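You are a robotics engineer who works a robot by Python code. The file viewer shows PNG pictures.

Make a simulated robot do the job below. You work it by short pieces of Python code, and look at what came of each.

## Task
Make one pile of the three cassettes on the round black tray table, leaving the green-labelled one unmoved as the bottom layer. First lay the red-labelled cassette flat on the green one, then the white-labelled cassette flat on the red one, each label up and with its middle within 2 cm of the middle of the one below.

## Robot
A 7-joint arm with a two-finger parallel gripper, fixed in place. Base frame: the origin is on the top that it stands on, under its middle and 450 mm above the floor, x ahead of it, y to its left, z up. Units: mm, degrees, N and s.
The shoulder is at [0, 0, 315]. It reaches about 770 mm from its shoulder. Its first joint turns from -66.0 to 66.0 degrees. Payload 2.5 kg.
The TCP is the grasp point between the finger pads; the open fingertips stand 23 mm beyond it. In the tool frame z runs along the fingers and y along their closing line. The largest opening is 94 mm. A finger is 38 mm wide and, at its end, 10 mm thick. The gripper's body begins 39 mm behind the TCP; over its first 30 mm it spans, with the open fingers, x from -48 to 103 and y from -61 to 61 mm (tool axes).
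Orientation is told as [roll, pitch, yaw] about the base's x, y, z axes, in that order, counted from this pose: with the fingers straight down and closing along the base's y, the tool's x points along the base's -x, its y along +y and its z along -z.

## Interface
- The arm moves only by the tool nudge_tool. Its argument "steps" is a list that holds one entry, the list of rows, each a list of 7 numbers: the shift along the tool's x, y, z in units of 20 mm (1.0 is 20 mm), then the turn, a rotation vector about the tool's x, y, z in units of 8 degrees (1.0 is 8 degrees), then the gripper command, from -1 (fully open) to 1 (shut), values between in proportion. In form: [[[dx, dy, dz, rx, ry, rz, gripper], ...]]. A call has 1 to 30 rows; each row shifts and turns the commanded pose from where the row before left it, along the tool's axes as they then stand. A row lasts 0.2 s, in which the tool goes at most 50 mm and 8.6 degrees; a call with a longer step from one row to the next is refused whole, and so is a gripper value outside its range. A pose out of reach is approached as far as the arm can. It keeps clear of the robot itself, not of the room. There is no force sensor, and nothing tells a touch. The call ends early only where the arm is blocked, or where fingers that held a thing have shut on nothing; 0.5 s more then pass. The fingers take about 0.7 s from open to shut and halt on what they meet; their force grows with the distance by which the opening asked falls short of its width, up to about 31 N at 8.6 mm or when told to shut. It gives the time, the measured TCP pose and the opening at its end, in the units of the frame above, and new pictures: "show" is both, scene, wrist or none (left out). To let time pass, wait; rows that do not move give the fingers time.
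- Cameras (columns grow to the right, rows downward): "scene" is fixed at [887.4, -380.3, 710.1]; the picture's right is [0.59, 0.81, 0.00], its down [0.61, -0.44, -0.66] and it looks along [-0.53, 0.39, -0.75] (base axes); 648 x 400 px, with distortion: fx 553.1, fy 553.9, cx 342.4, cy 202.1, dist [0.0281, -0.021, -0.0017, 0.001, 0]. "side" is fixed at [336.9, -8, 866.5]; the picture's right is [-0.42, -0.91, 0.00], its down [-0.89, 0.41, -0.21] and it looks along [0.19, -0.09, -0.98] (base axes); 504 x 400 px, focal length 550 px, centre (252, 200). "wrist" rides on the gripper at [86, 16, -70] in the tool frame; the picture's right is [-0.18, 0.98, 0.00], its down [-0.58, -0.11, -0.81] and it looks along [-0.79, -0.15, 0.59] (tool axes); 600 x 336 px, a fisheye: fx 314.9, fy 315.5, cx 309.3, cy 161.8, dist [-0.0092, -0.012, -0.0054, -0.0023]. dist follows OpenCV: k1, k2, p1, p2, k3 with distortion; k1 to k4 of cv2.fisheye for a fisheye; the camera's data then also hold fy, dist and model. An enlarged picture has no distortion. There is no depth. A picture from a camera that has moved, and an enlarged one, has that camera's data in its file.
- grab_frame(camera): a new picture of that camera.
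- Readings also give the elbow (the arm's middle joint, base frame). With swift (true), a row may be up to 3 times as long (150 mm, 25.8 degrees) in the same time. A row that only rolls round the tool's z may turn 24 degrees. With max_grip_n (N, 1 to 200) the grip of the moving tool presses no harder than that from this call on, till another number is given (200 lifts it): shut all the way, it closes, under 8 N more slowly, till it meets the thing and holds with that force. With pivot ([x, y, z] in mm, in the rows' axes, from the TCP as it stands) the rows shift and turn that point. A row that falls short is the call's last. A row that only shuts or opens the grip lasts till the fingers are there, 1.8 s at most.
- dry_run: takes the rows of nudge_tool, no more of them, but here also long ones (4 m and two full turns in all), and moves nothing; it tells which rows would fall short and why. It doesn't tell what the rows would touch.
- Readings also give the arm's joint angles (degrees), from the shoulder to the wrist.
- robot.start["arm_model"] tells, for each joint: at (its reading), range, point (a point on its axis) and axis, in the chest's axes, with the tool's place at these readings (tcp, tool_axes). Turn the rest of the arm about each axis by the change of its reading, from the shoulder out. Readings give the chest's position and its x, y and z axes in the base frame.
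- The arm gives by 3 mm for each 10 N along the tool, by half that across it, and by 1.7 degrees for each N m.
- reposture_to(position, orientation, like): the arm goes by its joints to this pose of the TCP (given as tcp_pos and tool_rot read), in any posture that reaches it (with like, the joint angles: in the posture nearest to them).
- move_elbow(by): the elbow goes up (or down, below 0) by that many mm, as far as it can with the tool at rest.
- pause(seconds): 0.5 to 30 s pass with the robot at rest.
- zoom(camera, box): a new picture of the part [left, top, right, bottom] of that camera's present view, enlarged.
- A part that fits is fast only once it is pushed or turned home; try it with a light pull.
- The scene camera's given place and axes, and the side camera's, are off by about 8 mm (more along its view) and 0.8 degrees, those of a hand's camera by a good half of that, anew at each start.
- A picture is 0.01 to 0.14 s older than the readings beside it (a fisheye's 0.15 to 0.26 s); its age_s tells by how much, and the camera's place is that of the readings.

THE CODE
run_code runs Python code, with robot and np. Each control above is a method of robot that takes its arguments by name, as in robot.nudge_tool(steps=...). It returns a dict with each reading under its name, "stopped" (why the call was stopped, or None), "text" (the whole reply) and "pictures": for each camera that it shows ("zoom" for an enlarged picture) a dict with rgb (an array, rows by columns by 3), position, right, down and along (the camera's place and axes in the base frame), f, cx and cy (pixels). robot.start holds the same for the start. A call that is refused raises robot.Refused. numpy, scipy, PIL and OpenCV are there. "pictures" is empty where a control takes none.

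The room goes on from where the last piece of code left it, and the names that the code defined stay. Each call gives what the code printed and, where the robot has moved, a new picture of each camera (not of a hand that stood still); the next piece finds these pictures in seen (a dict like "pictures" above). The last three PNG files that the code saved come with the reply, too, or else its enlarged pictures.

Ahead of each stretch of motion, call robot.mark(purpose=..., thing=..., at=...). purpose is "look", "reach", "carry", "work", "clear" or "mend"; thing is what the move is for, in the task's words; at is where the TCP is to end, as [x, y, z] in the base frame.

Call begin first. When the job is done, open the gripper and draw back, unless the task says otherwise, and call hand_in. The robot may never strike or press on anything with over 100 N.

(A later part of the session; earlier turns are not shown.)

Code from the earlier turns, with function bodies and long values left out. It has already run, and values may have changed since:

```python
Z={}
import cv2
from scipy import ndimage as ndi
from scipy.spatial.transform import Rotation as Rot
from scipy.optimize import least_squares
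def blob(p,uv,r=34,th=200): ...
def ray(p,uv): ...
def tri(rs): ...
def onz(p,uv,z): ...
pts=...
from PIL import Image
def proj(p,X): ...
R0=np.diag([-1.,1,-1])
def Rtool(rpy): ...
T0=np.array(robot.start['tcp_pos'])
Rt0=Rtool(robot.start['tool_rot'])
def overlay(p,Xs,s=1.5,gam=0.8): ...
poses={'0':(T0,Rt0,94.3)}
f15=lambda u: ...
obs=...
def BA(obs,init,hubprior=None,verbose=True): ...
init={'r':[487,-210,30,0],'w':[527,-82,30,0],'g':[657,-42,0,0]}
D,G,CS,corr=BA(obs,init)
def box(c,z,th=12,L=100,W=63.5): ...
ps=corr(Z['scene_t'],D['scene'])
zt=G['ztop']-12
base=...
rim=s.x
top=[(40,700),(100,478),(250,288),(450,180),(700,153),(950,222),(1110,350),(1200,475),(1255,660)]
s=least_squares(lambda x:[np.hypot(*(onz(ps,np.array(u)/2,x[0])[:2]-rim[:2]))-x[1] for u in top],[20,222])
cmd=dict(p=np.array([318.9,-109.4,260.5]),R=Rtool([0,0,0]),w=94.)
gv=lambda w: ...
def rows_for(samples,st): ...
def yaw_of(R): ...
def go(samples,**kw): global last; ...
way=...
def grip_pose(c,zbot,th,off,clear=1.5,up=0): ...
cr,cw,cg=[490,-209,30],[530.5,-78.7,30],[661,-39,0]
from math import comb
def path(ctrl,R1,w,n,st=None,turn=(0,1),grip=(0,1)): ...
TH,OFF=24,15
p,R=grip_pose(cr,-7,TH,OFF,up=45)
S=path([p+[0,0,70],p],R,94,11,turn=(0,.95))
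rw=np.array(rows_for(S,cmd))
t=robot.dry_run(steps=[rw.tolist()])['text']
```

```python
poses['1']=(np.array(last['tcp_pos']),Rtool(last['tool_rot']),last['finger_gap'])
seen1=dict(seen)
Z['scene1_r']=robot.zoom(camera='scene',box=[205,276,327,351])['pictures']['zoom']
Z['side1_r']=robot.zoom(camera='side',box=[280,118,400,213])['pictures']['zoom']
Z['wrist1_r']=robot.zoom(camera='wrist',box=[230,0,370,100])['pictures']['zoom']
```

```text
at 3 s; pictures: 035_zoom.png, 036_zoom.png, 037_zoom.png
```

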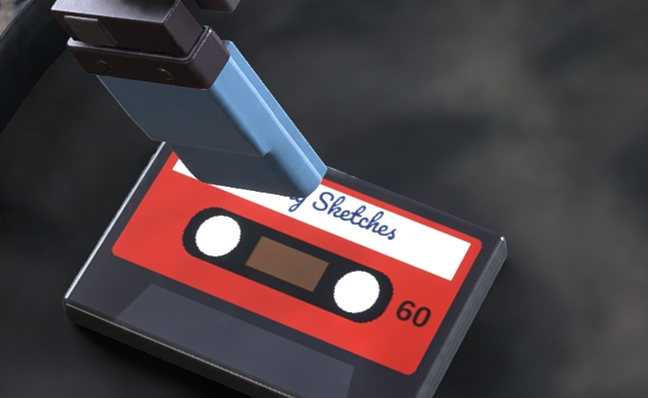

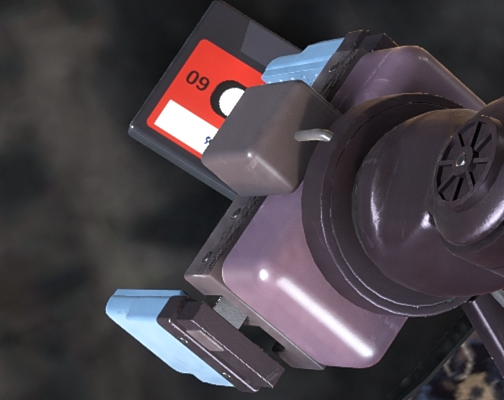

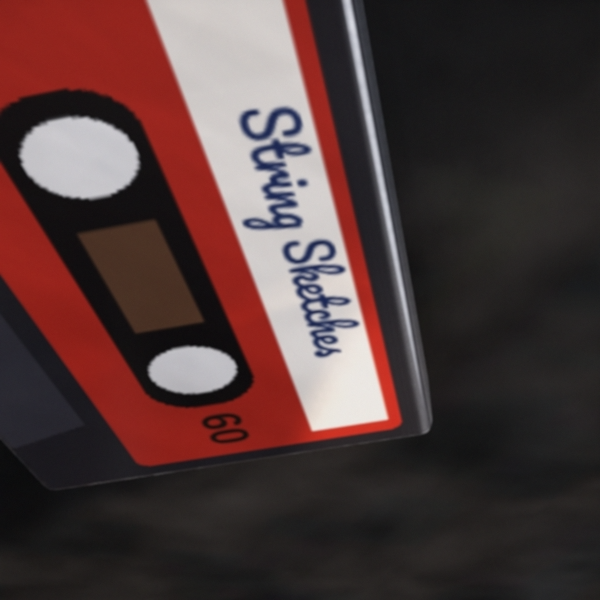

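```python
Z['scene1_f2']=robot.zoom(camera='scene',box=[235,200,343,267])['pictures']['zoom']
Z['scene1_c']=robot.zoom(camera='scene',box=[150,180,300,272])['pictures']['zoom']
Z['side1_c']=robot.zoom(camera='side',box=[355,165,455,245])['pictures']['zoom']
Z['scene1_w']=robot.zoom(camera='scene',box=[306,234,428,309])['pictures']['zoom']
Z['scene1_g']=robot.zoom(camera='scene',box=[380,277,516,361])['pictures']['zoom']
for c in 'wg':
    for h in 'AB': print(c,h,blob(Z['scene1_'+c],pts['scene_'+c][h])[0],pts['scene_'+c][h])
T1,R1,_=poses['1']
cp=[T1+R1@np.array(v) for v in[(86,16,-70)]]
tips=[T1+R1@np.array([x,y,22.6]) for x in(-18.5,18.5) for y in(-48,48)]
Image.fromarray(overlay(corr(Z['scene1_f2'],D['scene']),tips,1.5,.7)).save('a.png')
Image.fromarray(overlay(corr(Z['scene1_c'],D['scene']),cp,1.5,.6)).save('b.png')
Image.fromarray(np.hstack([overlay(corr(Z['side1_c'],D['side']),cp,1.5,.6),overlay(corr(Z['side1_r'],D['side']),tips,1.5,.8)])).save('c.png')
```

```text
w A [257.5 160.8] [257.5 160.8]
w B [392.4 209.7] [392.4 209.7]
g A [268.  140.3] [268.  140.3]
g B [363.8 240.3] [363.8 240.3]
at 3 s; pictures: a.png, b.png, c.png
```

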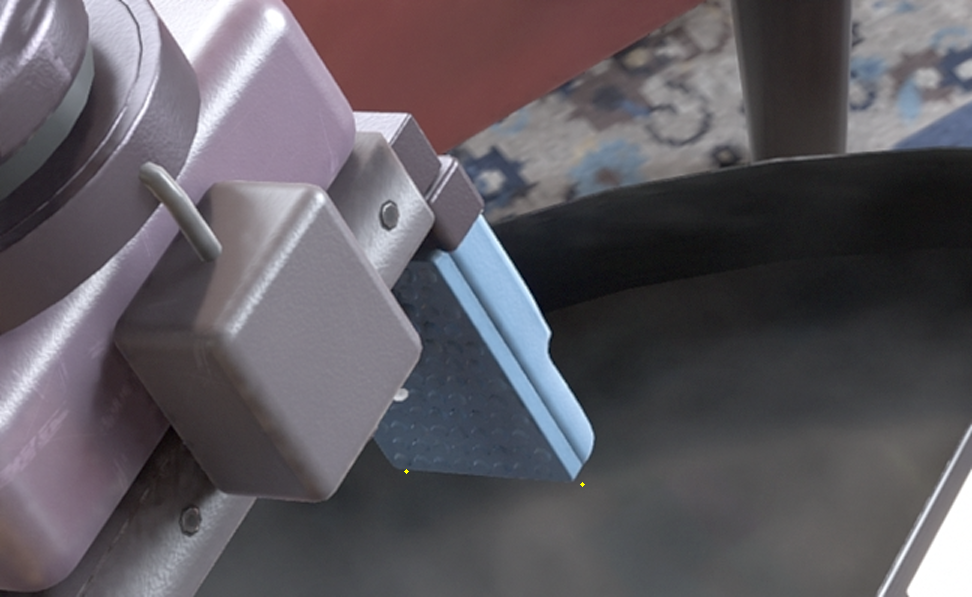

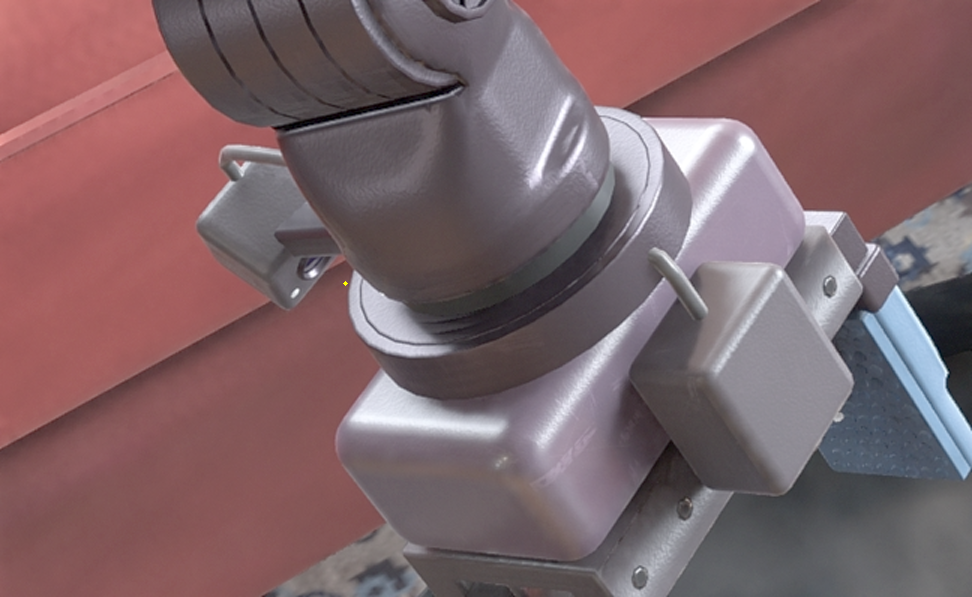

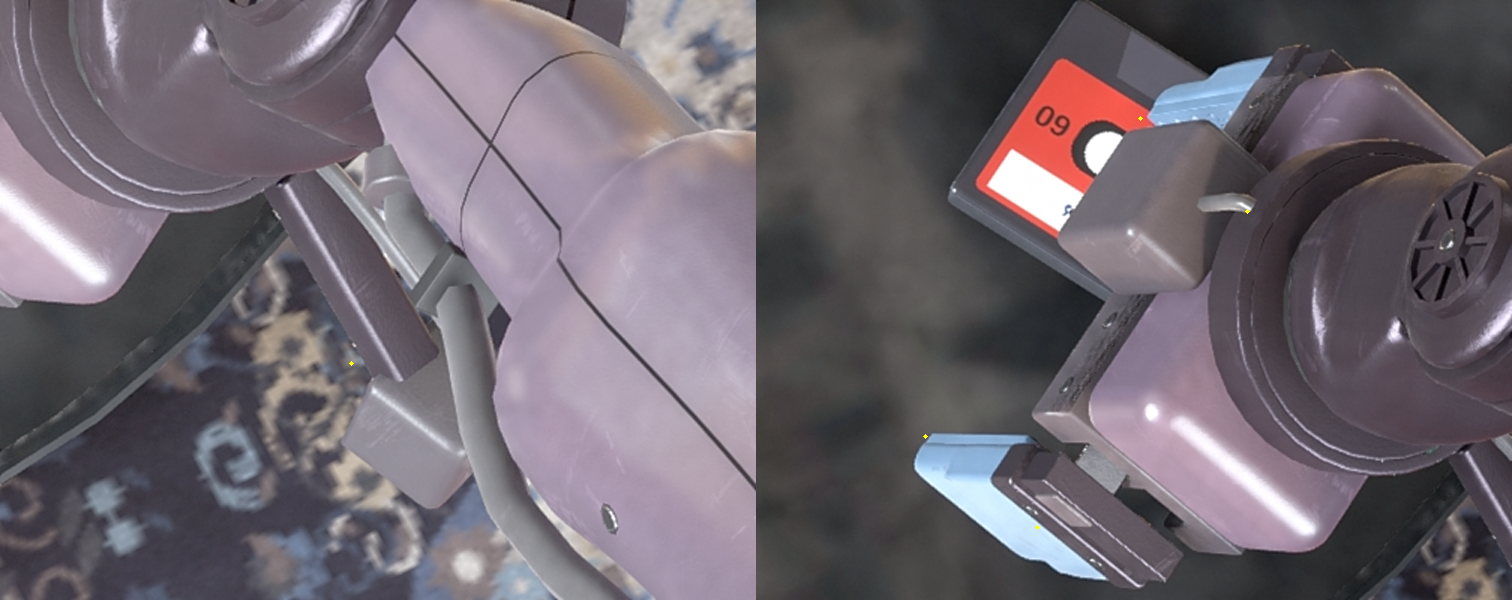

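```python
def hubc(p,uv,z,th):
    im=p['rgb'].astype(float).min(2);lab,n=ndi.label(im>th);m=(lab==lab[int(uv[1]),int(uv[0])]).astype(np.uint8)
    cn=max(cv2.findContours(m,cv2.RETR_EXTERNAL,cv2.CHAIN_APPROX_NONE)[0],key=len)[:,0]
    W=np.array([onz(p,u,z)[:2] for u in cn],np.float32);e=cv2.fitEllipse(W);print('  hub dia',np.round(e[1],1))
    return proj(p,np.r_[e[0],z])[0]
new=[]
for k,cam,d,th in[('scene1_r','scene',dict(A=(218,235),B=(356,291)),150),('wrist1_r','wrist',dict(A=(79,157),B=(192,370)),110)]:
    for h,uv in d.items(): new.append((k,cam,'1','cas',('r1',h),hubc(corr(Z[k],D[cam]),uv,5,th),.25))
for k,cam,d in[('scene1_r','scene',dict(TL=(164,141),TR=(507,239),BL=(62,299))),('side1_r','side',dict(TR=(128,126),BR=(215,-3))),('wrist1_r','wrist',dict(TR=(425,434),BR=(48,491)))]:
    for h,uv in d.items(): new.append((k,cam,'1','cas',('r1',h),np.array(uv,float),.8))
new+=[('scene1_f2','scene','1','tip',(-1,1),f15((573,481)),.5),('scene1_f2','scene','1','tip',(1,1),f15((396,469)),.6),('scene1_r','scene','1','tip',(-1,-1),np.array((327.5,167)),.6),('side1_r','side','1','tip',(-1,1),f15((931-756,434)),.6)]
obs1=obs+new
init['r1']=[505,-240,30,0]
D,G,CS,corr=BA(obs1,init)
_=BA(obs1,init,42)
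```

```text
hub dia [11.6 11.8]
  hub dia [11.6 11.9]
  hub dia [11.7 12. ]
  hub dia [11.6 12. ]
  res scene_r ('r', 'A') [-0.8  0.4]
  res scene_r ('r', 'B') [-0.4  0.2]
  res scene_r ('r', 'TL') [-1.8  0.9]
  res scene_r ('r', 'BL') [-1.3  0.9]
  res wrist0_r ('r', 'A') [1.1 0. ]
  res wrist0_r ('r', 'B') [0.7 0.1]
  res side_w ('w', 'BL') [-1.2 -0.2]
  res scene_w ('w', 'A') [-0.   0.6]
  res scene_w ('w', 'B') [0.1 0.5]
  res scene_w ('w', 'TL') [-1.2  0.9]
  res wrist0_w ('w', 'A') [ 0.1 -0.5]
  res wrist0_w ('w', 'B') [-0.2 -0.5]
  res side_g ('g', 'BR') [-0.4 -1.2]
  res scene_g ('g', 'B') [ 0.4 -0.6]
  res wrist0_g ('g', 'B') [-0.4  0.6]
  res scene0_f1 (-1, -1) [-2.6 -0.8]
  res scene0_f2 (-1, 1) [ 3.4 -0.3]
  res scene0_f2 (1, 1) [ 2.5 -2.2]
  res wrist0_f1 (1, -1) [ 3.  -0.7]
  res wrist0_f1 (-1, -1) [2.3 0.4]
  res wrist0_f2 (1, 1) [3.6 0.7]
  res wrist0_f2 (-1, 1) [3.2 2.3]
  res scene1_r ('r1', 'A') [ 0.9 -0.9]
  res scene1_r ('r1', 'B') [ 1.5 -1.6]
  res wrist1_r ('r1', 'A') [-2.4  0.8]
  res wrist1_r ('r1', 'B') [-1.9 -0.5]
  res scene1_r ('r1', 'TL') [ 4.4 -8.7]
  res scene1_r ('r1', 'TR') [ 0.5 -2.2]
  res wrist1_r ('r1', 'TR') [-3. -1.]
  res wrist1_r ('r1', 'BR') [ 1.1 -1.2]
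  res scene1_f2 (-1, 1) [-1.8  3.1]
  res scene1_f2 (1, 1) [-3.8  2.3]
  res scene1_r (-1, -1) [-6.1  7.3]
  res side1_r (-1, 1) [ 3. -7.]
cost 2762.9 111
side [3.7, -15.79, 8.51, -1.94, -0.83, -0.77]
scene [-1.93, 8.09, 13.07, 0.35, 0.15, -0.81]
wrist [-3.62, 2.57, -6.38, 1.68, 1.78, -0.45]
{'ztop': (-1.16, 0.71), 'hub': (41.53, 0.14), 'hy': (1.64, 0.17), 'L': (98.88, 0.36), 'W': (62.36, 0.33), 'zc': (-0.83, 0.31), 'tx': (19.47, 0.23), 'ty': (3.0, 0.22), 'tz': (22.39, 0.48), 'th': (12.0, 2.0)}
r [ 484.8 -199.1   31.5] [0.4 0.4 0.2]
w [522.  -67.9  31.4] [0.4 0.5 0.2]
g [650.1 -24.9   1.1] [0.6 0.7 0.2]
r1 [ 510.3 -247.4   32.8] [0.5 0.4 0.3]
  res side_r ('r', 'A') [-0.1  0.4]
  res scene_r ('r', 'A') [-1.   0.4]
  res scene_r ('r', 'TL') [-1.8  0.9]
  res scene_r ('r', 'BL') [-1.4  0.9]
  res wrist0_r ('r', 'A') [ 1.  -0.1]
  res wrist0_r ('r', 'B') [0.8 0.2]
  res side_w ('w', 'A') [-0.3  0.4]
  res side_w ('w', 'BL') [-1.3 -0.2]
  res scene_w ('w', 'A') [-0.2  0.6]
  res scene_w ('w', 'B') [0.2 0.5]
  res scene_w ('w', 'TL') [-1.3  0.9]
  res wrist0_w ('w', 'A') [-0.  -0.6]
  res wrist0_w ('w', 'B') [-0.2 -0.4]
  res side_g ('g', 'A') [0.1 0.5]
  res scene_g ('g', 'A') [ 0.2 -0.4]
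  res scene_g ('g', 'B') [ 0.5 -0.4]
  res wrist0_g ('g', 'B') [-0.4  0.7]
  res scene0_f1 (-1, -1) [-2.7 -0.4]
  res scene0_f2 (-1, 1) [3.5 0. ]
  res scene0_f2 (1, 1) [ 2.5 -1.9]
  res wrist0_f1 (1, -1) [ 3.1 -0.7]
  res wrist0_f1 (-1, -1) [2.4 0.4]
  res wrist0_f2 (1, 1) [3.5 0.8]
  res wrist0_f2 (-1, 1) [3.1 2.3]
  res scene1_r ('r1', 'A') [ 0.8 -0.9]
  res scene1_r ('r1', 'B') [ 1.7 -1.5]
  res wrist1_r ('r1', 'A') [-2.4  0.8]
  res wrist1_r ('r1', 'B') [-1.9 -0.5]
  res scene1_r ('r1', 'TL') [ 4.4 -8.7]
  res scene1_r ('r1', 'TR') [ 0.5 -2.2]
  res wrist1_r ('r1', 'TR') [-3.2 -1.1]
  res wrist1_r ('r1', 'BR') [ 1.1 -1.3]
  res scene1_f2 (-1, 1) [-1.9  2.8]
  res scene1_f2 (1, 1) [-3.9  2. ]
  res scene1_r (-1, -1) [-6.2  7. ]
  res side1_r (-1, 1) [ 3. -7.]
cost 2772.9 112
side [3.71, -15.75, 6.34, -1.94, -0.86, -0.78]
scene [-2.04, 7.77, 11.28, 0.33, 0.18, -0.83]
wrist [-3.69, 2.62, -7.0, 1.7, 1.81, -0.45]
{'ztop': (-1.8, 0.68), 'hub': (41.95, 0.05), 'hy': (1.64, 0.17), 'L': (99.17, 0.34), 'W': (62.56, 0.33), 'zc': (-0.82, 0.31), 'tx': (19.54, 0.22), 'ty': (3.16, 0.22), 'tz': (22.48, 0.47), 'th': (12.0, 2.0)}
r [ 484.9 -199.1   31.5] [0.4 0.4 0.2]
w [522.3 -67.4  31.4] [0.4 0.5 0.2]
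g [650.7 -24.3   1.2] [0.5 0.7 0.2]
r1 [ 510.5 -247.4   32.8] [0.4 0.4 0.3]
at 3 s; pictures: none, as the robot has not moved
```

```python
init0={k:init[k] for k in 'rwg'}
D,G,CS,corr=BA(obs,init0,verbose=False)
for k,cam,pid,kind,i,uv,s in new:
    p=corr(Z[k],D[cam])
    if kind=='cas': print(k,i,onz(p,uv,G['ztop']))
    else: print(k,i,uv,proj(p,T1+R1@np.array([i[0]*18.5,i[1]*48,22.6])))
for h in('A','B','TR'):
    print(h,tri([ray(corr(Z[o[0]],D[o[1]]),o[5]) for o in new if o[4]==('r1',h)]))
np.set_printoptions(precision=3)
for k,(T,R) in(('wrist0_r',(T0,Rt0)),('wrist1_r',(T1,R1))):
    p=Z[k];print(k,R.T@(p['position']-T),R.T@p['right'],R.T@p['along'],p['f'],p['cx'],p['cy'],p['age_s'])
np.set_printoptions(precision=1)
```

```text
scene1_r ('r1', 'A') [ 495.8 -269.2    5.8]
scene1_r ('r1', 'B') [ 531.7 -248.     5.8]
wrist1_r ('r1', 'A') [ 480.4 -236.2    5.8]
wrist1_r ('r1', 'B') [ 516.4 -215.4    5.8]
scene1_r ('r1', 'TL') [ 461.9 -266.6    5.8]
scene1_r ('r1', 'TR') [ 542.5 -207.7    5.8]
scene1_r ('r1', 'BL') [ 487.7 -311.4    5.8]
side1_r ('r1', 'TR') [ 540.6 -205.7    5.8]
side1_r ('r1', 'BR') [ 572.6 -260.1    5.8]
wrist1_r ('r1', 'TR') [ 525.6 -176.     5.8]
wrist1_r ('r1', 'BR') [ 556.6 -229.5    5.8]
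scene1_f2 (-1, 1) [381.8 320.5] [[387.8 322.4]]
scene1_f2 (1, 1) [263.8 312.5] [[270.2 313.7]]
scene1_r (-1, -1) [327.5 167. ] [[333.3 171.9]]
side1_r (-1, 1) [116.5 289.2] [[112.7 290.8]]
A (array([ 488.5, -251. ,   -3.5]), [16.5, 16.5])
B (array([ 523.9, -229.8,   -1.7]), [16.6, 16.6])
TR (array([ 535. , -195.8,    4.5]), [12.2, 11.2, 22.0])
wrist0_r [ 87.421  15.3   -69.348] [-0.185  0.983 -0.   ] [-0.794 -0.149  0.59 ] 1325.8 530.5 654.3 0.203
wrist1_r [ 87.183  15.65  -71.535] [-0.185  0.983  0.001] [-0.791 -0.15   0.594] 1198.0 341.3 766.2 0.215
at 3 s; pictures: none, as the robot has not moved
```

```python
last=robot.pause(seconds=1.0);print(last['text'])
```

```text
time_s: 3.8
tcp_pos: [477.8, -216.0, 67.8]
tool_rot: [0.0, -24.1, 30.1]
finger_gap: 94.3
joint angles: [43.6, 62.6, 19.5, 79.7, 9.4, 29.4, -73.8]
elbow: [206.7, -184.0, 431.8]
chest position: [0.6, 0.4, 314.3]
chest axes: [[1.0, 0.0, 0.0], [0.0, 1.0, 0.0], [0.0, 0.0, 1.0]]
at 4 s; pictures: scene, wrist, side
```

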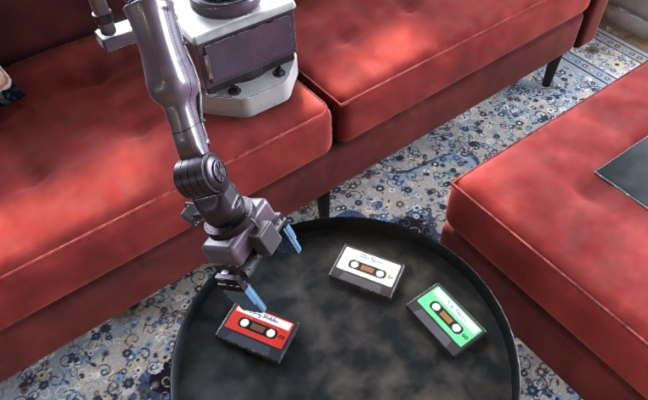

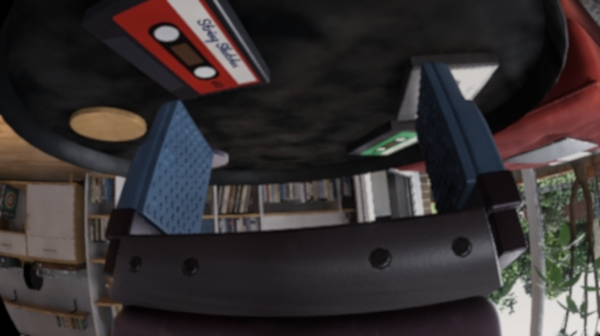

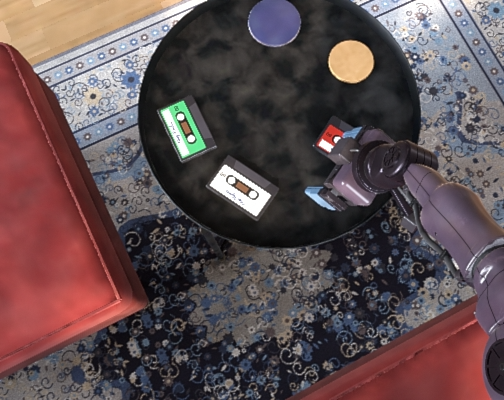

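```python
poses.pop('1');poses['2']=(np.array(last['tcp_pos']),Rtool(last['tool_rot']),last['finger_gap'])
Z['scene2_r']=robot.zoom(camera='scene',box=[195,292,317,367])['pictures']['zoom']
Z['side2_r']=robot.zoom(camera='side',box=[280,110,405,209])['pictures']['zoom']
Z['wrist2_r']=robot.zoom(camera='wrist',box=[140,0,280,110])['pictures']['zoom']
Z['scene2_f2']=robot.zoom(camera='scene',box=[235,200,343,267])['pictures']['zoom']
Z['wrist2_g']=robot.zoom(camera='wrist',box=[340,100,430,170])['pictures']['zoom']
Image.fromarray(np.vstack([overlay(Z[k],[],1.5,.7) for k in('scene2_r','scene2_f2')])).save('a.png')
Image.fromarray(overlay(Z['side2_r'],[],1.5,.8)).save('b.png')
Image.fromarray(np.hstack([overlay(Z[k],[],1,.7) for k in('wrist2_r','wrist2_g')])).save('c.png')
```

```text
at 4 s; pictures: a.png, b.png, c.png
```

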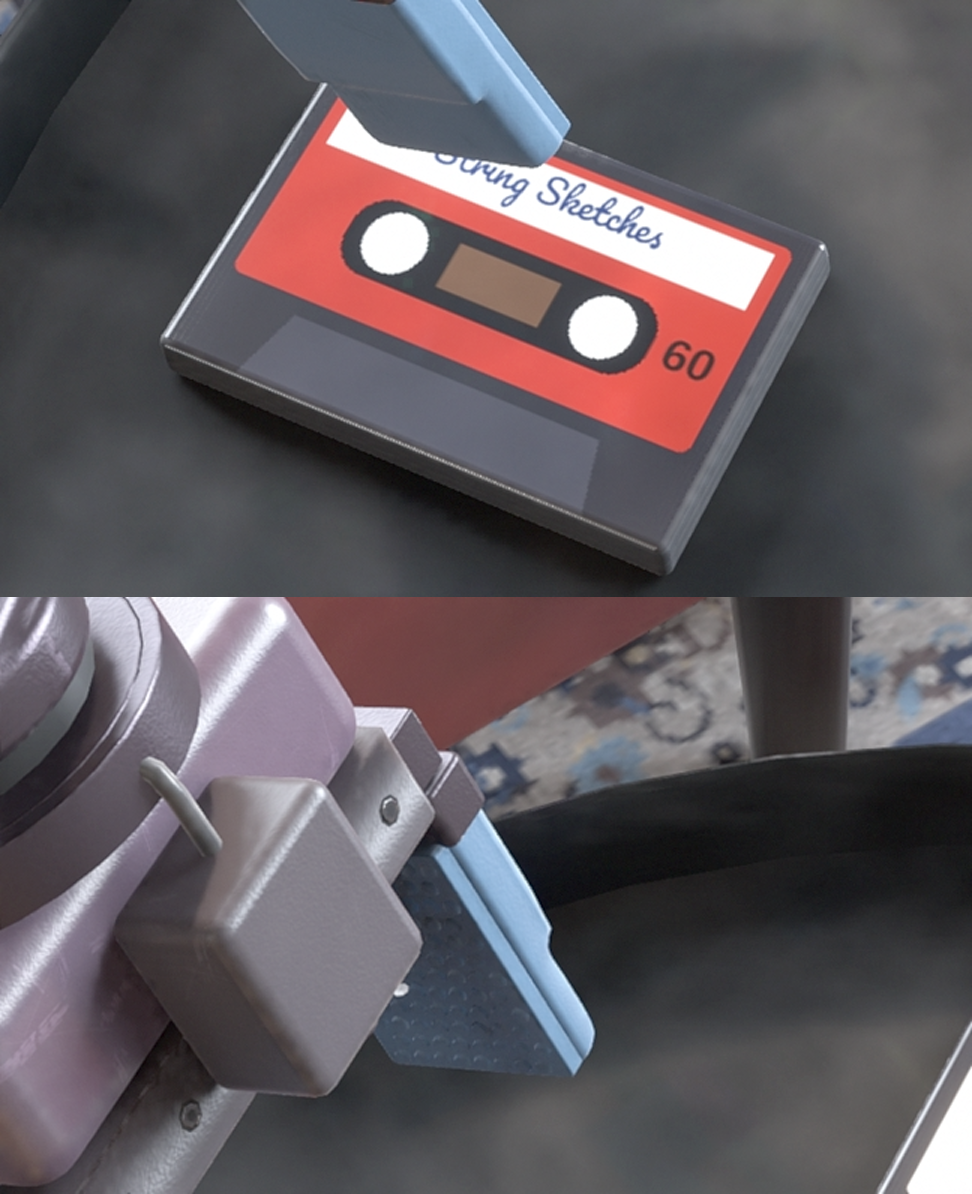

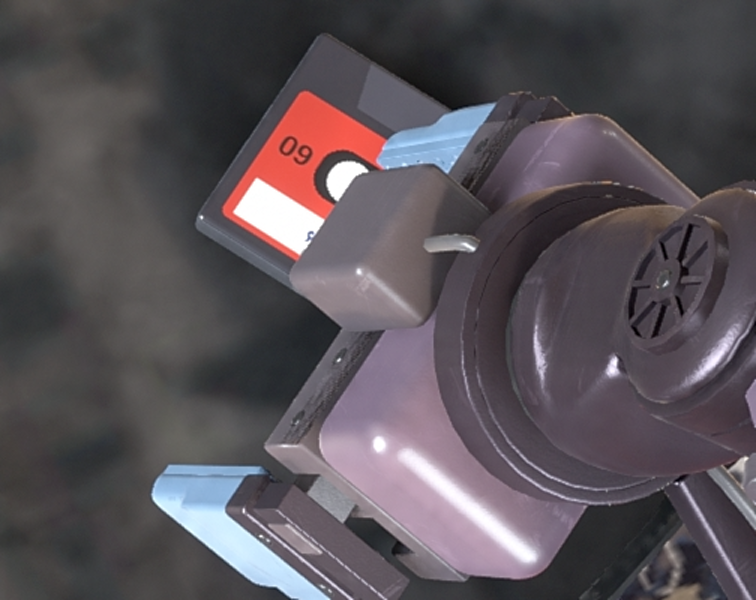

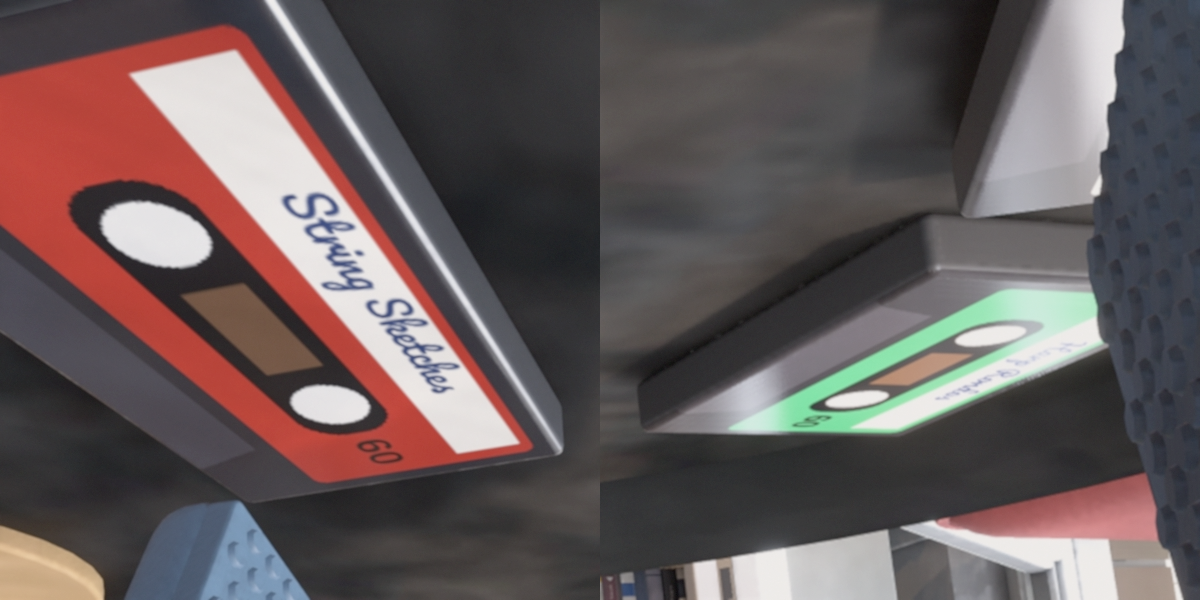

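```python
new=[]
for k,cam,n,d,th in[('scene2_r','scene','r2',dict(A=f15((394,243)),B=f15((603,327))),150),('wrist2_r','wrist','r2',dict(A=(157,235),B=(330,404)),110)]:
    for h,uv in d.items(): new.append((k,cam,'2','cas',(n,h),hubc(corr(Z[k],D[cam]),uv,5,th),.25))
for k,cam,d in[('scene2_r','scene',dict(TR=f15((826,240)),BL=f15((159,342)),BR=f15((661,552)))),('side2_r','side',dict(TR=f15((196,218)),BR=f15((324,31)))),('wrist2_r','wrist',dict(TR=(560,455),BR=(250,503)))]:
    for h,uv in d.items(): new.append((k,cam,'2','cas',('r2',h),np.array(uv,float),.8))
new+=[('wrist2_g','wrist','2','cas',('g','A'),np.array((391,336.)),.4),('wrist2_g','wrist','2','cas',('g','B'),np.array((257,400.)),.4)]
new+=[('scene2_f2','scene','2','tip',(-1,1),f15((574,1076-597)),.5),('scene2_f2','scene','2','tip',(1,1),f15((396,1064-597)),.6),('scene2_r','scene','2','tip',(-1,-1),f15((571,123)),.6),('side2_r','side','2','tip',(-1,1),f15((167,465)),.6)]
for k,cam,pid,kind,i,uv,s in new:
    if kind=='cas': print(k,i,onz(corr(Z[k],D[cam]),uv,G['ztop']))
obs2=obs+new
init2=dict(init0,r2=[525,-285,30,0])
D,G,CS,corr=BA(obs2,init2)
_=BA(obs2,init2,42)
```

```text
hub dia [11.6 11.9]
  hub dia [11.6 11.9]
  hub dia [11.8 12.1]
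  hub dia [11.8 12.1]
scene2_r ('r2', 'A') [ 497.4 -272.5    5.8]
scene2_r ('r2', 'B') [ 533.3 -251.4    5.8]
wrist2_r ('r2', 'A') [ 497.5 -271.4    5.8]
wrist2_r ('r2', 'B') [ 533.4 -250.3    5.8]
scene2_r ('r2', 'TR') [ 542.4 -210.6    5.8]
scene2_r ('r2', 'BL') [ 489.8 -315.2    5.8]
scene2_r ('r2', 'BR') [ 574.8 -265.1    5.8]
side2_r ('r2', 'TR') [ 542.2 -210.     5.8]
side2_r ('r2', 'BR') [ 574.3 -265.3    5.8]
wrist2_r ('r2', 'TR') [ 542.4 -210.4    5.8]
wrist2_r ('r2', 'BR') [ 573.7 -263.6    5.8]
wrist2_g ('g', 'A') [638.9 -37.    5.8]
wrist2_g ('g', 'B') [680.9 -37.    5.8]
cost 29.4 115
side [-0.33, 1.99, 6.39, 0.01, -0.26, 0.45]
scene [0.51, 3.5, -1.81, -0.28, -0.11, 0.26]
wrist [2.17, -1.71, -1.51, 0.11, 0.66, 0.07]
{'ztop': (5.13, 0.68), 'hub': (41.72, 0.14), 'hy': (1.15, 0.18), 'L': (99.11, 0.35), 'W': (63.1, 0.33), 'zc': (-0.77, 0.3), 'tx': (18.63, 0.22), 'ty': (0.71, 0.21), 'tz': (22.44, 0.47), 'th': (12.0, 2.0)}
r [ 490.3 -207.5   30.2] [0.4 0.4 0.2]
w [530.1 -77.3  30.1] [0.4 0.5 0.2]
g [660.2 -37.1   0.1] [0.6 0.6 0.2]
r2 [ 517.  -261.9   30.7] [0.5 0.4 0.3]
cost 33.1 116
side [-0.37, 2.18, 5.22, 0.02, -0.27, 0.44]
scene [0.65, 3.28, -2.83, -0.3, -0.1, 0.25]
wrist [2.18, -1.72, -1.78, 0.11, 0.66, 0.07]
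{'ztop': (4.8, 0.65), 'hub': (41.97, 0.05), 'hy': (1.15, 0.18), 'L': (99.28, 0.34), 'W': (63.2, 0.32), 'zc': (-0.77, 0.3), 'tx': (18.66, 0.22), 'ty': (0.78, 0.21), 'tz': (22.5, 0.47), 'th': (12.0, 2.0)}
r [ 490.4 -207.5   30.2] [0.4 0.4 0.2]
w [530.2 -77.1  30.1] [0.4 0.4 0.2]
g [660.6 -36.8   0.1] [0.5 0.6 0.2]
r2 [ 517.1 -262.    30.7] [0.5 0.4 0.3]
at 4 s; pictures: none, as the robot has not moved
```

```python
cr=[517,-262,30.5];cw=[530.1,-77.2,30.1];cg=[660.4,-37,0.1]
bias=np.array(last['tcp_pos'])-cmd['p'];print(bias)
p,R=grip_pose(cr,-7,TH,OFF);pc=p-bias*.7
a=np.r_[pc[:2],cmd['p'][2]]
S=path([a,a,pc],R,82,8,grip=(.2,.9))
t=robot.dry_run(steps=[rows_for(S,cmd)])['text'];print(t)
if 'every row' in t:
    robot.mark(purpose='reach',thing='red-labelled cassette',at=p.tolist())
    go(S)
    Z['scene3']=robot.zoom(camera='scene',box=[190,272,330,368])['pictures']['zoom']
    Z['wrist3']=robot.zoom(camera='wrist',box=[150,20,470,220])['pictures']['zoom']
```

```text
[ 0.8  0.5 -0.4]
every row is in reach
time_s: 5.6
tcp_pos: [504.3, -270.7, 23.2]
tool_rot: [0.1, -23.9, 30.1]
finger_gap: 83.0
joint angles: [43.1, 77.6, 18.1, 55.6, 7.6, 39.5, -76.2]
elbow: [222.9, -201.7, 355.6]
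joints allow a turn about the tool's z of: [270.0, -120.0]
chest position: [0.6, 0.4, 314.3]
chest axes: [[1.0, 0.0, 0.0], [0.0, 1.0, 0.0], [0.0, 0.0, 1.0]]
stopped None cmd [ 503.5 -270.    23.5] 30.5
at 6 s; pictures: scene, wrist, side, 052_zoom.png, 053_zoom.png
```

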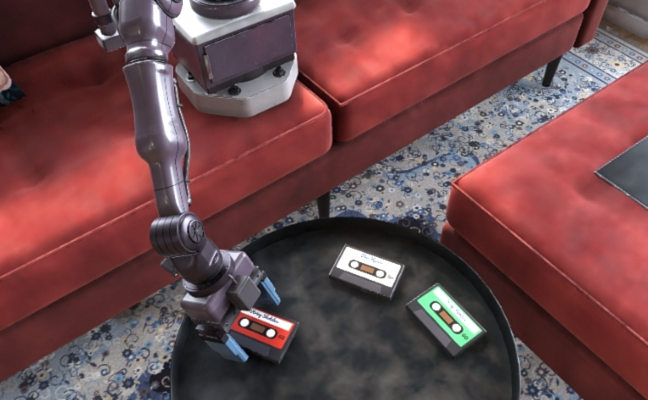

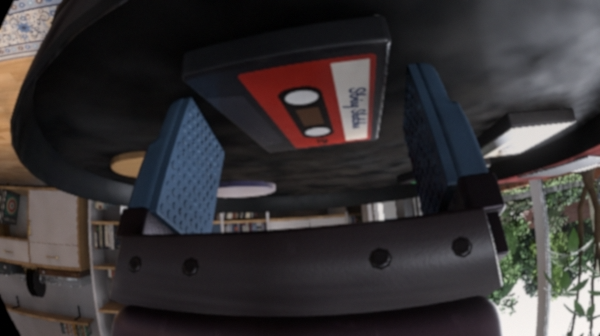

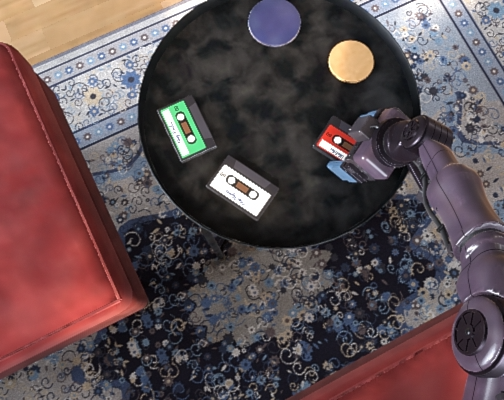

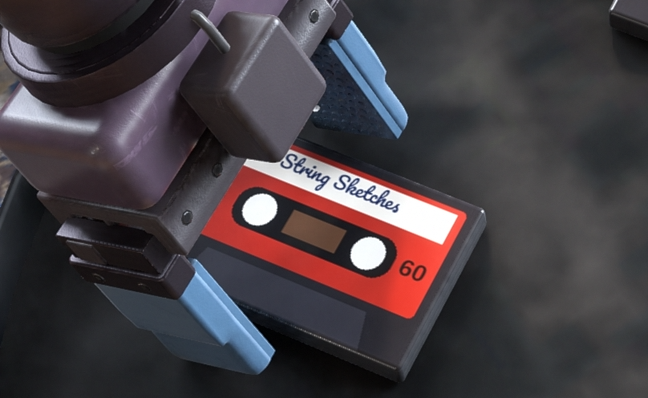

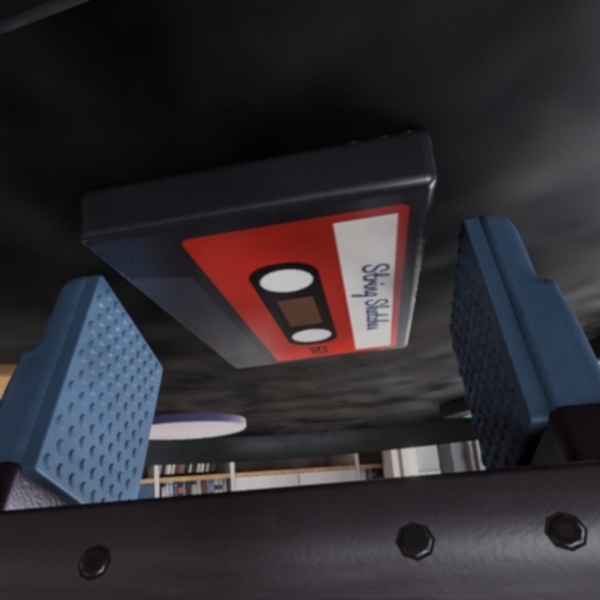

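```python
go([(cmd['p'],cmd['R'],0)],max_grip_n=25)
def incam(tag,dA,dB,zt,box=[230,50,390,180],th=110):
    p=robot.zoom(camera='wrist',box=box)['pictures']['zoom'];Z[tag]=p;return p
Z['wrist4']=robot.zoom(camera='wrist',box=[150,20,470,220])['pictures']['zoom']
Z['scene4']=robot.zoom(camera='scene',box=[190,272,330,368])['pictures']['zoom']
T4,R4=np.array(last['tcp_pos']),Rtool(last['tool_rot'])
def cas_pose(p,cam,guess,z,th):
    q=corr(p,D[cam]);H=[]
    for s in(-1,1):
        X=Rot.from_euler('z',guess[2],degrees=True).apply([s*G['hub']/2,G['hy'],0])+[guess[0],guess[1],z]
        H.append(onz(q,hubc(q,proj(q,X)[0],z,th),z))
    d=H[1]-H[0];ya=np.degrees(np.arctan2(d[1],d[0]))
    c=(H[0]+H[1])/2-Rot.from_euler('z',ya,degrees=True).apply([0,G['hy'],0])
    print(cam,'centre',c,'yaw',round(ya,1),'hub',round(np.linalg.norm(d),2));return np.array([c[0],c[1],ya]),[ray(q,proj(q,h)[0]) for h in H]
a,ra=cas_pose(Z['wrist4'],'wrist',cr,5,110);b,rb=cas_pose(Z['scene4'],'scene',cr,5,150)
print([tri([x,y]) for x,y in zip(ra,rb)])
```

```text
time_s: 6.6
tcp_pos: [504.1, -270.8, 23.3]
tool_rot: [0.1, -24.0, 30.6]
finger_gap: 62.7
joint angles: [43.2, 77.7, 18.2, 55.4, 7.5, 39.7, -76.5]
elbow: [222.9, -201.7, 355.6]
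joints allow a turn about the tool's z of: [270.0, -120.0]
chest position: [0.6, 0.4, 314.3]
chest axes: [[1.0, 0.0, 0.0], [0.0, 1.0, 0.0], [0.0, 0.0, 1.0]]
stopped None cmd [ 503.5 -270.    23.5] 30.5
  hub dia [12.1 12.3]
  hub dia [12.4 12.7]
wrist centre [ 521.5 -260.9    5. ] yaw 30.6 hub 43.06
  hub dia [11.4 11.7]
  hub dia [11.5 11.7]
scene centre [ 517.5 -262.8    5. ] yaw 30.8 hub 41.74
[(array([ 499.5, -272.4,    6.3]), [0.4, 0.4]), (array([ 535.4, -251.1,    6.3]), [0.4, 0.4])]
at 7 s; pictures: scene, wrist, side, 056_zoom.png, 057_zoom.png
```

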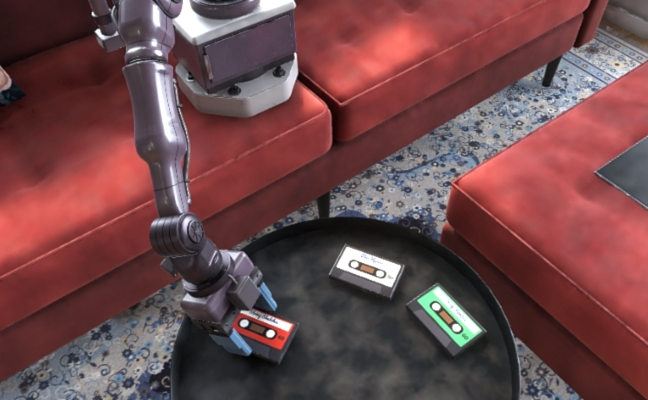

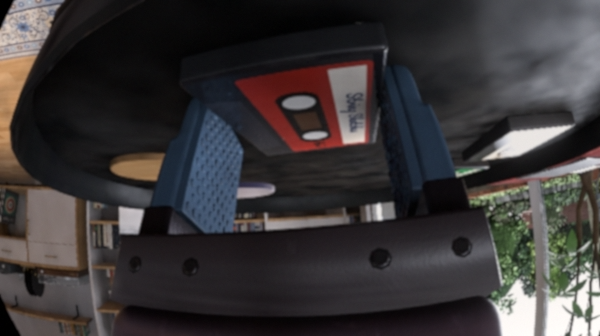

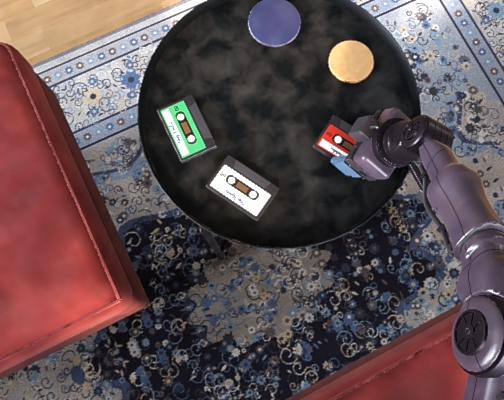

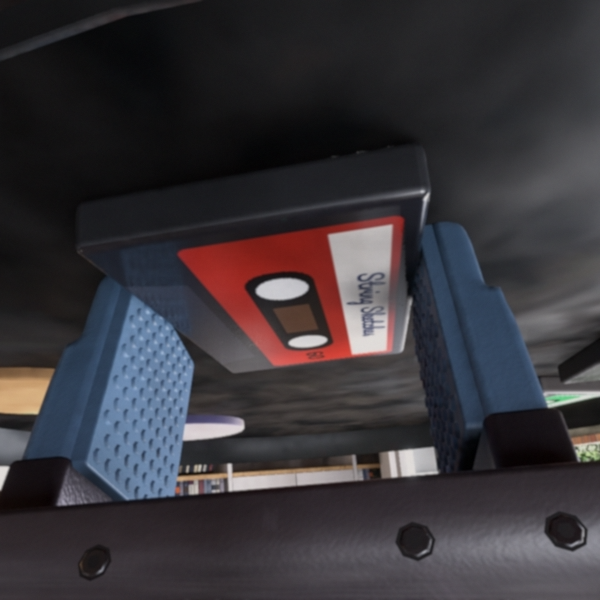

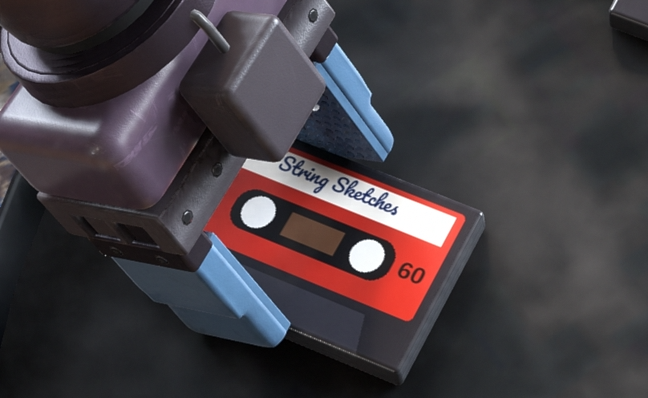

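```python
rel=R4.T@(np.array([517.7,-262.7,-7])-T4)   # middle of the underside, tool frame
Rg=Rtool([0,-TH,cg[2]]);pg=np.array([cg[0],cg[1],5])-Rg@rel;print(pg)
h=pg+[0,0,14]
S=path([cmd['p']+[0,0,60],cmd['p']+[0,0,85],h+[-10,-15,60],h+[0,0,35],h],Rg,0,14,turn=(.12,.88))
rw=np.array(rows_for(S,cmd));print(np.linalg.norm(rw[:,:3],axis=1)*20,np.linalg.norm(rw[:,3:6],axis=1)*8)
t=robot.dry_run(steps=[rw.tolist()])['text'];print(t)
if 'every row' in t:
    robot.mark(purpose='carry',thing='red-labelled cassette',at=pg.tolist())
    go(S)
    Z['wrist5']=robot.zoom(camera='wrist',box=[150,20,470,220])['pictures']['zoom']
    Z['scene5']=robot.zoom(camera='scene',box=[380,265,520,361])['pictures']['zoom']
    Z['side5']=robot.zoom(camera='side',box=[137,87,237,172])['pictures']['zoom']
```

```text
[644.6 -37.   35.3]
[ 4.2 12.3 19.8 26.1 31.6 35.3 37.2 37.2 35.3 31.6 26.4 19.6 12.2  4.2] [0.  0.  0.  2.7 3.8 4.2 4.5 4.5 4.2 3.8 2.7 0.  0.  0. ]
every row is in reach
time_s: 9.9
tcp_pos: [646.8, -36.8, 47.4]
tool_rot: [0.0, -23.8, 0.0]
finger_gap: 62.9
joint angles: [1.5, 83.1, -6.6, 35.6, 11.3, 37.8, -8.4]
elbow: [300.1, -12.8, 324.2]
joints allow a turn about the tool's z of: [190.0, -180.0]
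chest position: [0.6, 0.4, 314.3]
chest axes: [[1.0, 0.0, 0.0], [0.0, 1.0, 0.0], [0.0, 0.0, 1.0]]
stopped None cmd [644.6 -37.   49.3] 0.1
at 10 s; pictures: scene, wrist, side, 061_zoom.png, 062_zoom.png, 063_zoom.png
```

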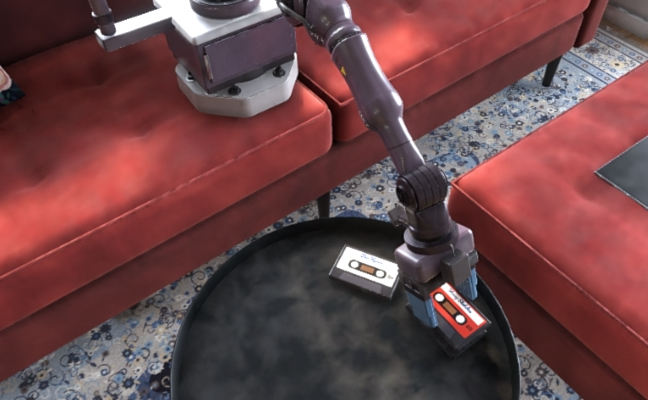

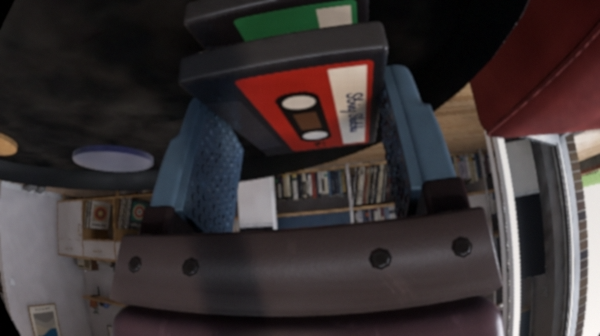

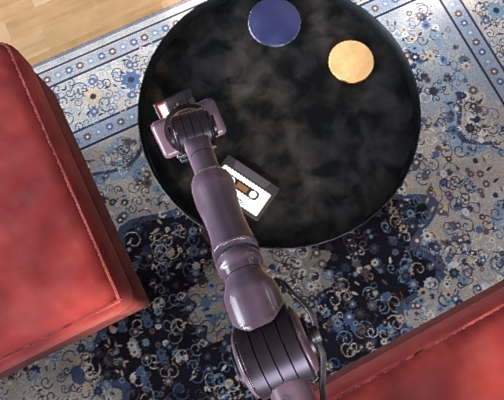

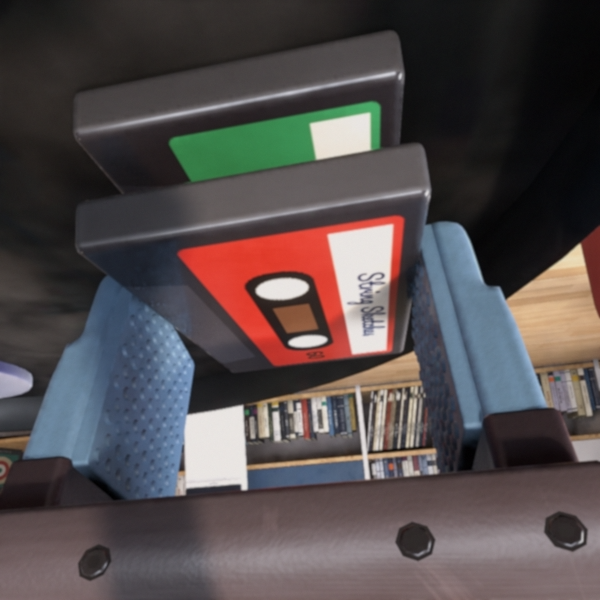

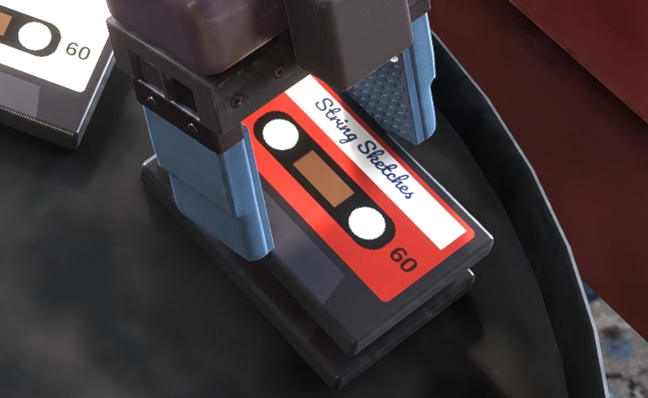

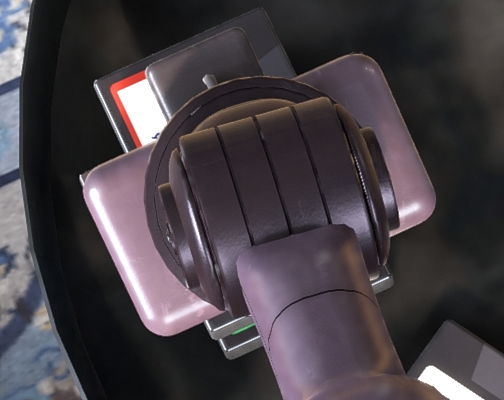

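```python
T5,R5=np.array(last['tcp_pos']),Rtool(last['tool_rot'])
m=T5+R5@rel;print(m)
cas_pose(Z['scene5'],'scene',[m[0],m[1],0],m[2]+12,150)
print(tri([ray(corr(Z['scene5'],D['scene']),(494,239)),ray(corr(Z['side5'],D['side']),(93,82))]))
print(tri([ray(corr(Z['scene_g'],D['scene']),(505,258)),ray(corr(Z['side_g'],D['side']),(110,108))]))
r=robot.grab_frame(camera='wrist');print(r['text'],r['pictures']['wrist']['position'],Z['wrist5']['position'])
```

```text
[662.5 -36.8  17. ]
  hub dia [11.7 11.9]
  hub dia [11.6 11.8]
scene centre [660.6 -35.1  29. ] yaw 0.0 hub 41.8
(array([710.4,  -3.8,  28.3]), [0.0, 0.0])
(array([709.7,  -5.4,   3.9]), [0.2, 0.2])
taken [538.6 -20.2  77.2] [538.6 -20.2  77.2]
at 10 s; pictures: none, as the robot has not moved
```

```python
S=path([cmd['p']+[-1.0,-1.0,-12.3]],Rg,0,4)
go(S)
Z['wrist6']=robot.zoom(camera='wrist',box=[150,0,470,200])['pictures']['zoom']
Z['scene6']=robot.zoom(camera='scene',box=[380,265,520,361])['pictures']['zoom']
m=np.array(last['tcp_pos'])+Rtool(last['tool_rot'])@rel;print(m)
_=cas_pose(Z['scene6'],'scene',[m[0],m[1],0],17,150)
```

```text
time_s: 11.2
tcp_pos: [642.3, -37.8, 37.5]
tool_rot: [0.0, -23.8, 0.1]
finger_gap: 62.9
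joint angles: [1.8, 84.3, -6.4, 35.5, 11.4, 36.7, -8.8]
elbow: [301.2, -13.3, 318.0]
joints allow a turn about the tool's z of: [190.0, -180.0]
chest position: [0.6, 0.4, 314.3]
chest axes: [[1.0, 0.0, 0.0], [0.0, 1.0, 0.0], [0.0, 0.0, 1.0]]
stopped None cmd [643.6 -38.   37. ] 0.1
[658.  -37.8   7.1]
  hub dia [11.6 11.8]
  hub dia [11.6 11.8]
scene centre [658.1 -36.7  17. ] yaw 0.0 hub 41.84
at 11 s; pictures: scene, wrist, side, 067_zoom.png, 068_zoom.png
```

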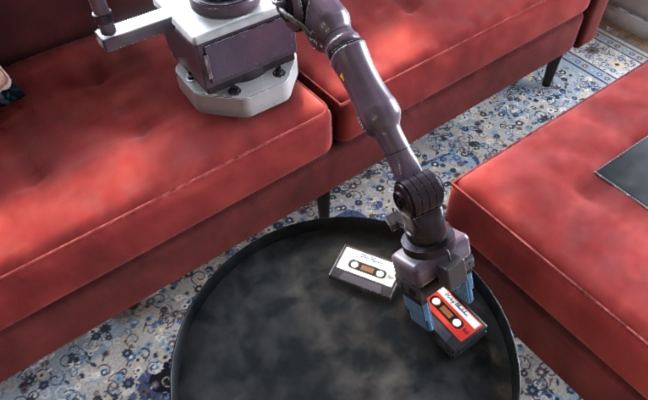

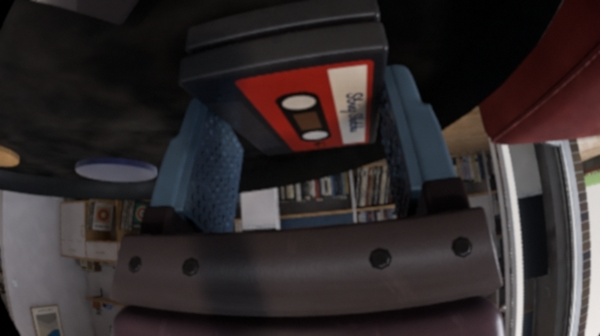

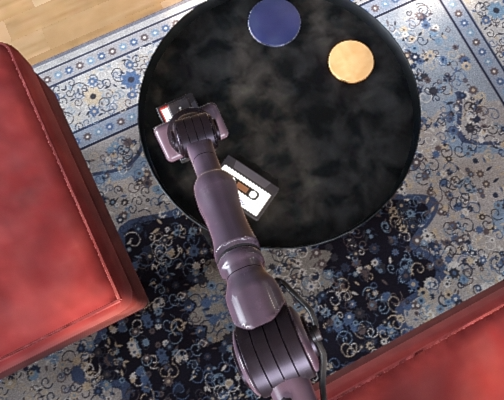

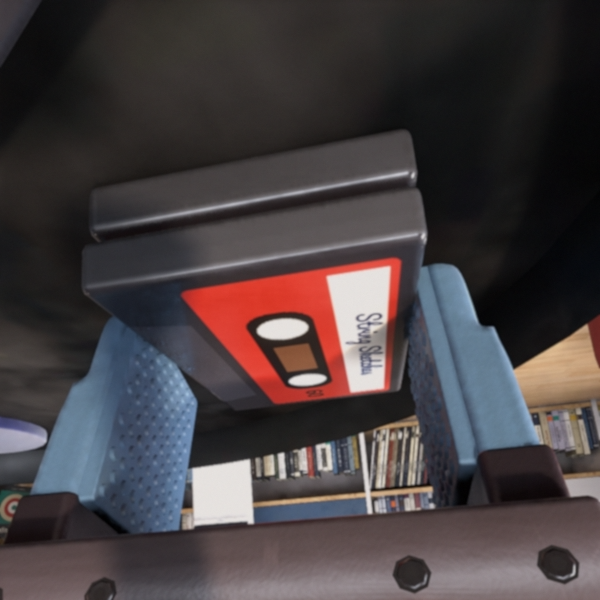

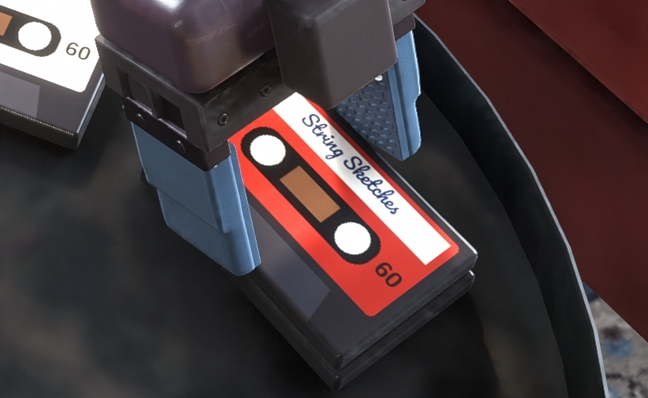

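```python
go(path([cmd['p']+[1.0,0,-2.2]],Rg,0,2))
if last['tcp_pos'][2]<36.5:
    robot.mark(purpose='clear',thing='red-labelled cassette',at=(cmd['p']+[0,0,35]).tolist())
    go([(cmd['p'],cmd['R'],82)])
    pw,Rw=grip_pose(cw,-7,TH,OFF);h=pw+[0,0,32]
    S=path([cmd['p']+[0,0,55],cmd['p']+[-10,0,70],h+[0,0,50],h+[0,0,25],h],Rw,82,11,turn=(.2,.92))
    rw=np.array(rows_for(S,cmd));print(np.linalg.norm(rw[:,:3],axis=1)*20,np.linalg.norm(rw[:,3:6],axis=1)*8)
    t=robot.dry_run(steps=[rw.tolist()])['text'];print(t)
    if 'every row' in t:
        robot.mark(purpose='reach',thing='white-labelled cassette',at=pw.tolist())
        go(S)
        Z['scene7_g']=robot.zoom(camera='scene',box=[380,265,520,361])['pictures']['zoom']
        Z['scene7_w']=robot.zoom(camera='scene',box=[296,214,436,310])['pictures']['zoom']
        Z['wrist7']=robot.zoom(camera='wrist',box=[190,0,400,130])['pictures']['zoom']
```

```text
time_s: 11.8
tcp_pos: [644.5, -39.2, 35.9]
tool_rot: [0.0, -23.8, 0.1]
finger_gap: 62.9
joint angles: [1.9, 85.0, -6.4, 34.4, 11.4, 37.1, -8.7]
elbow: [299.0, -12.9, 314.3]
joints allow a turn about the tool's z of: [190.0, -180.0]
chest position: [0.6, 0.4, 314.3]
chest axes: [[1.0, 0.0, 0.0], [0.0, 1.0, 0.0], [0.0, 0.0, 1.0]]
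stopped None cmd [644.6 -38.   34.8] 0.1
time_s: 12.4
tcp_pos: [644.5, -39.3, 35.9]
tool_rot: [0.0, -23.8, 0.1]
finger_gap: 82.1
joint angles: [1.9, 85.0, -6.5, 34.3, 11.4, 37.1, -8.7]
elbow: [299.0, -12.9, 314.3]
joints allow a turn about the tool's z of: [190.0, -180.0]
chest position: [0.6, 0.4, 314.3]
chest axes: [[1.0, 0.0, 0.0], [0.0, 1.0, 0.0], [0.0, 0.0, 1.0]]
stopped None cmd [644.6 -38.   34.8] 0.1
[ 4.  11.5 18.1 23.  26.5 27.7 26.6 23.3 17.9 11.5  4. ] [0.  0.  0.  3.8 5.7 5.9 5.7 5.  3.9 0.  0. ]
every row is in reach
time_s: 15.0
tcp_pos: [517.7, -85.4, 55.5]
tool_rot: [0.0, -24.0, 30.1]
finger_gap: 82.1
joint angles: [27.3, 62.3, 18.6, 83.6, 5.6, 19.7, -55.7]
elbow: [253.1, -122.5, 430.1]
joints allow a turn about the tool's z of: [270.0, -160.0]
chest position: [0.6, 0.4, 314.3]
chest axes: [[1.0, 0.0, 0.0], [0.0, 1.0, 0.0], [0.0, 0.0, 1.0]]
stopped None cmd [517.1 -84.7  55.2] 30.1
at 15 s; pictures: scene, wrist, side, 074_zoom.png, 075_zoom.png, 076_zoom.png
```

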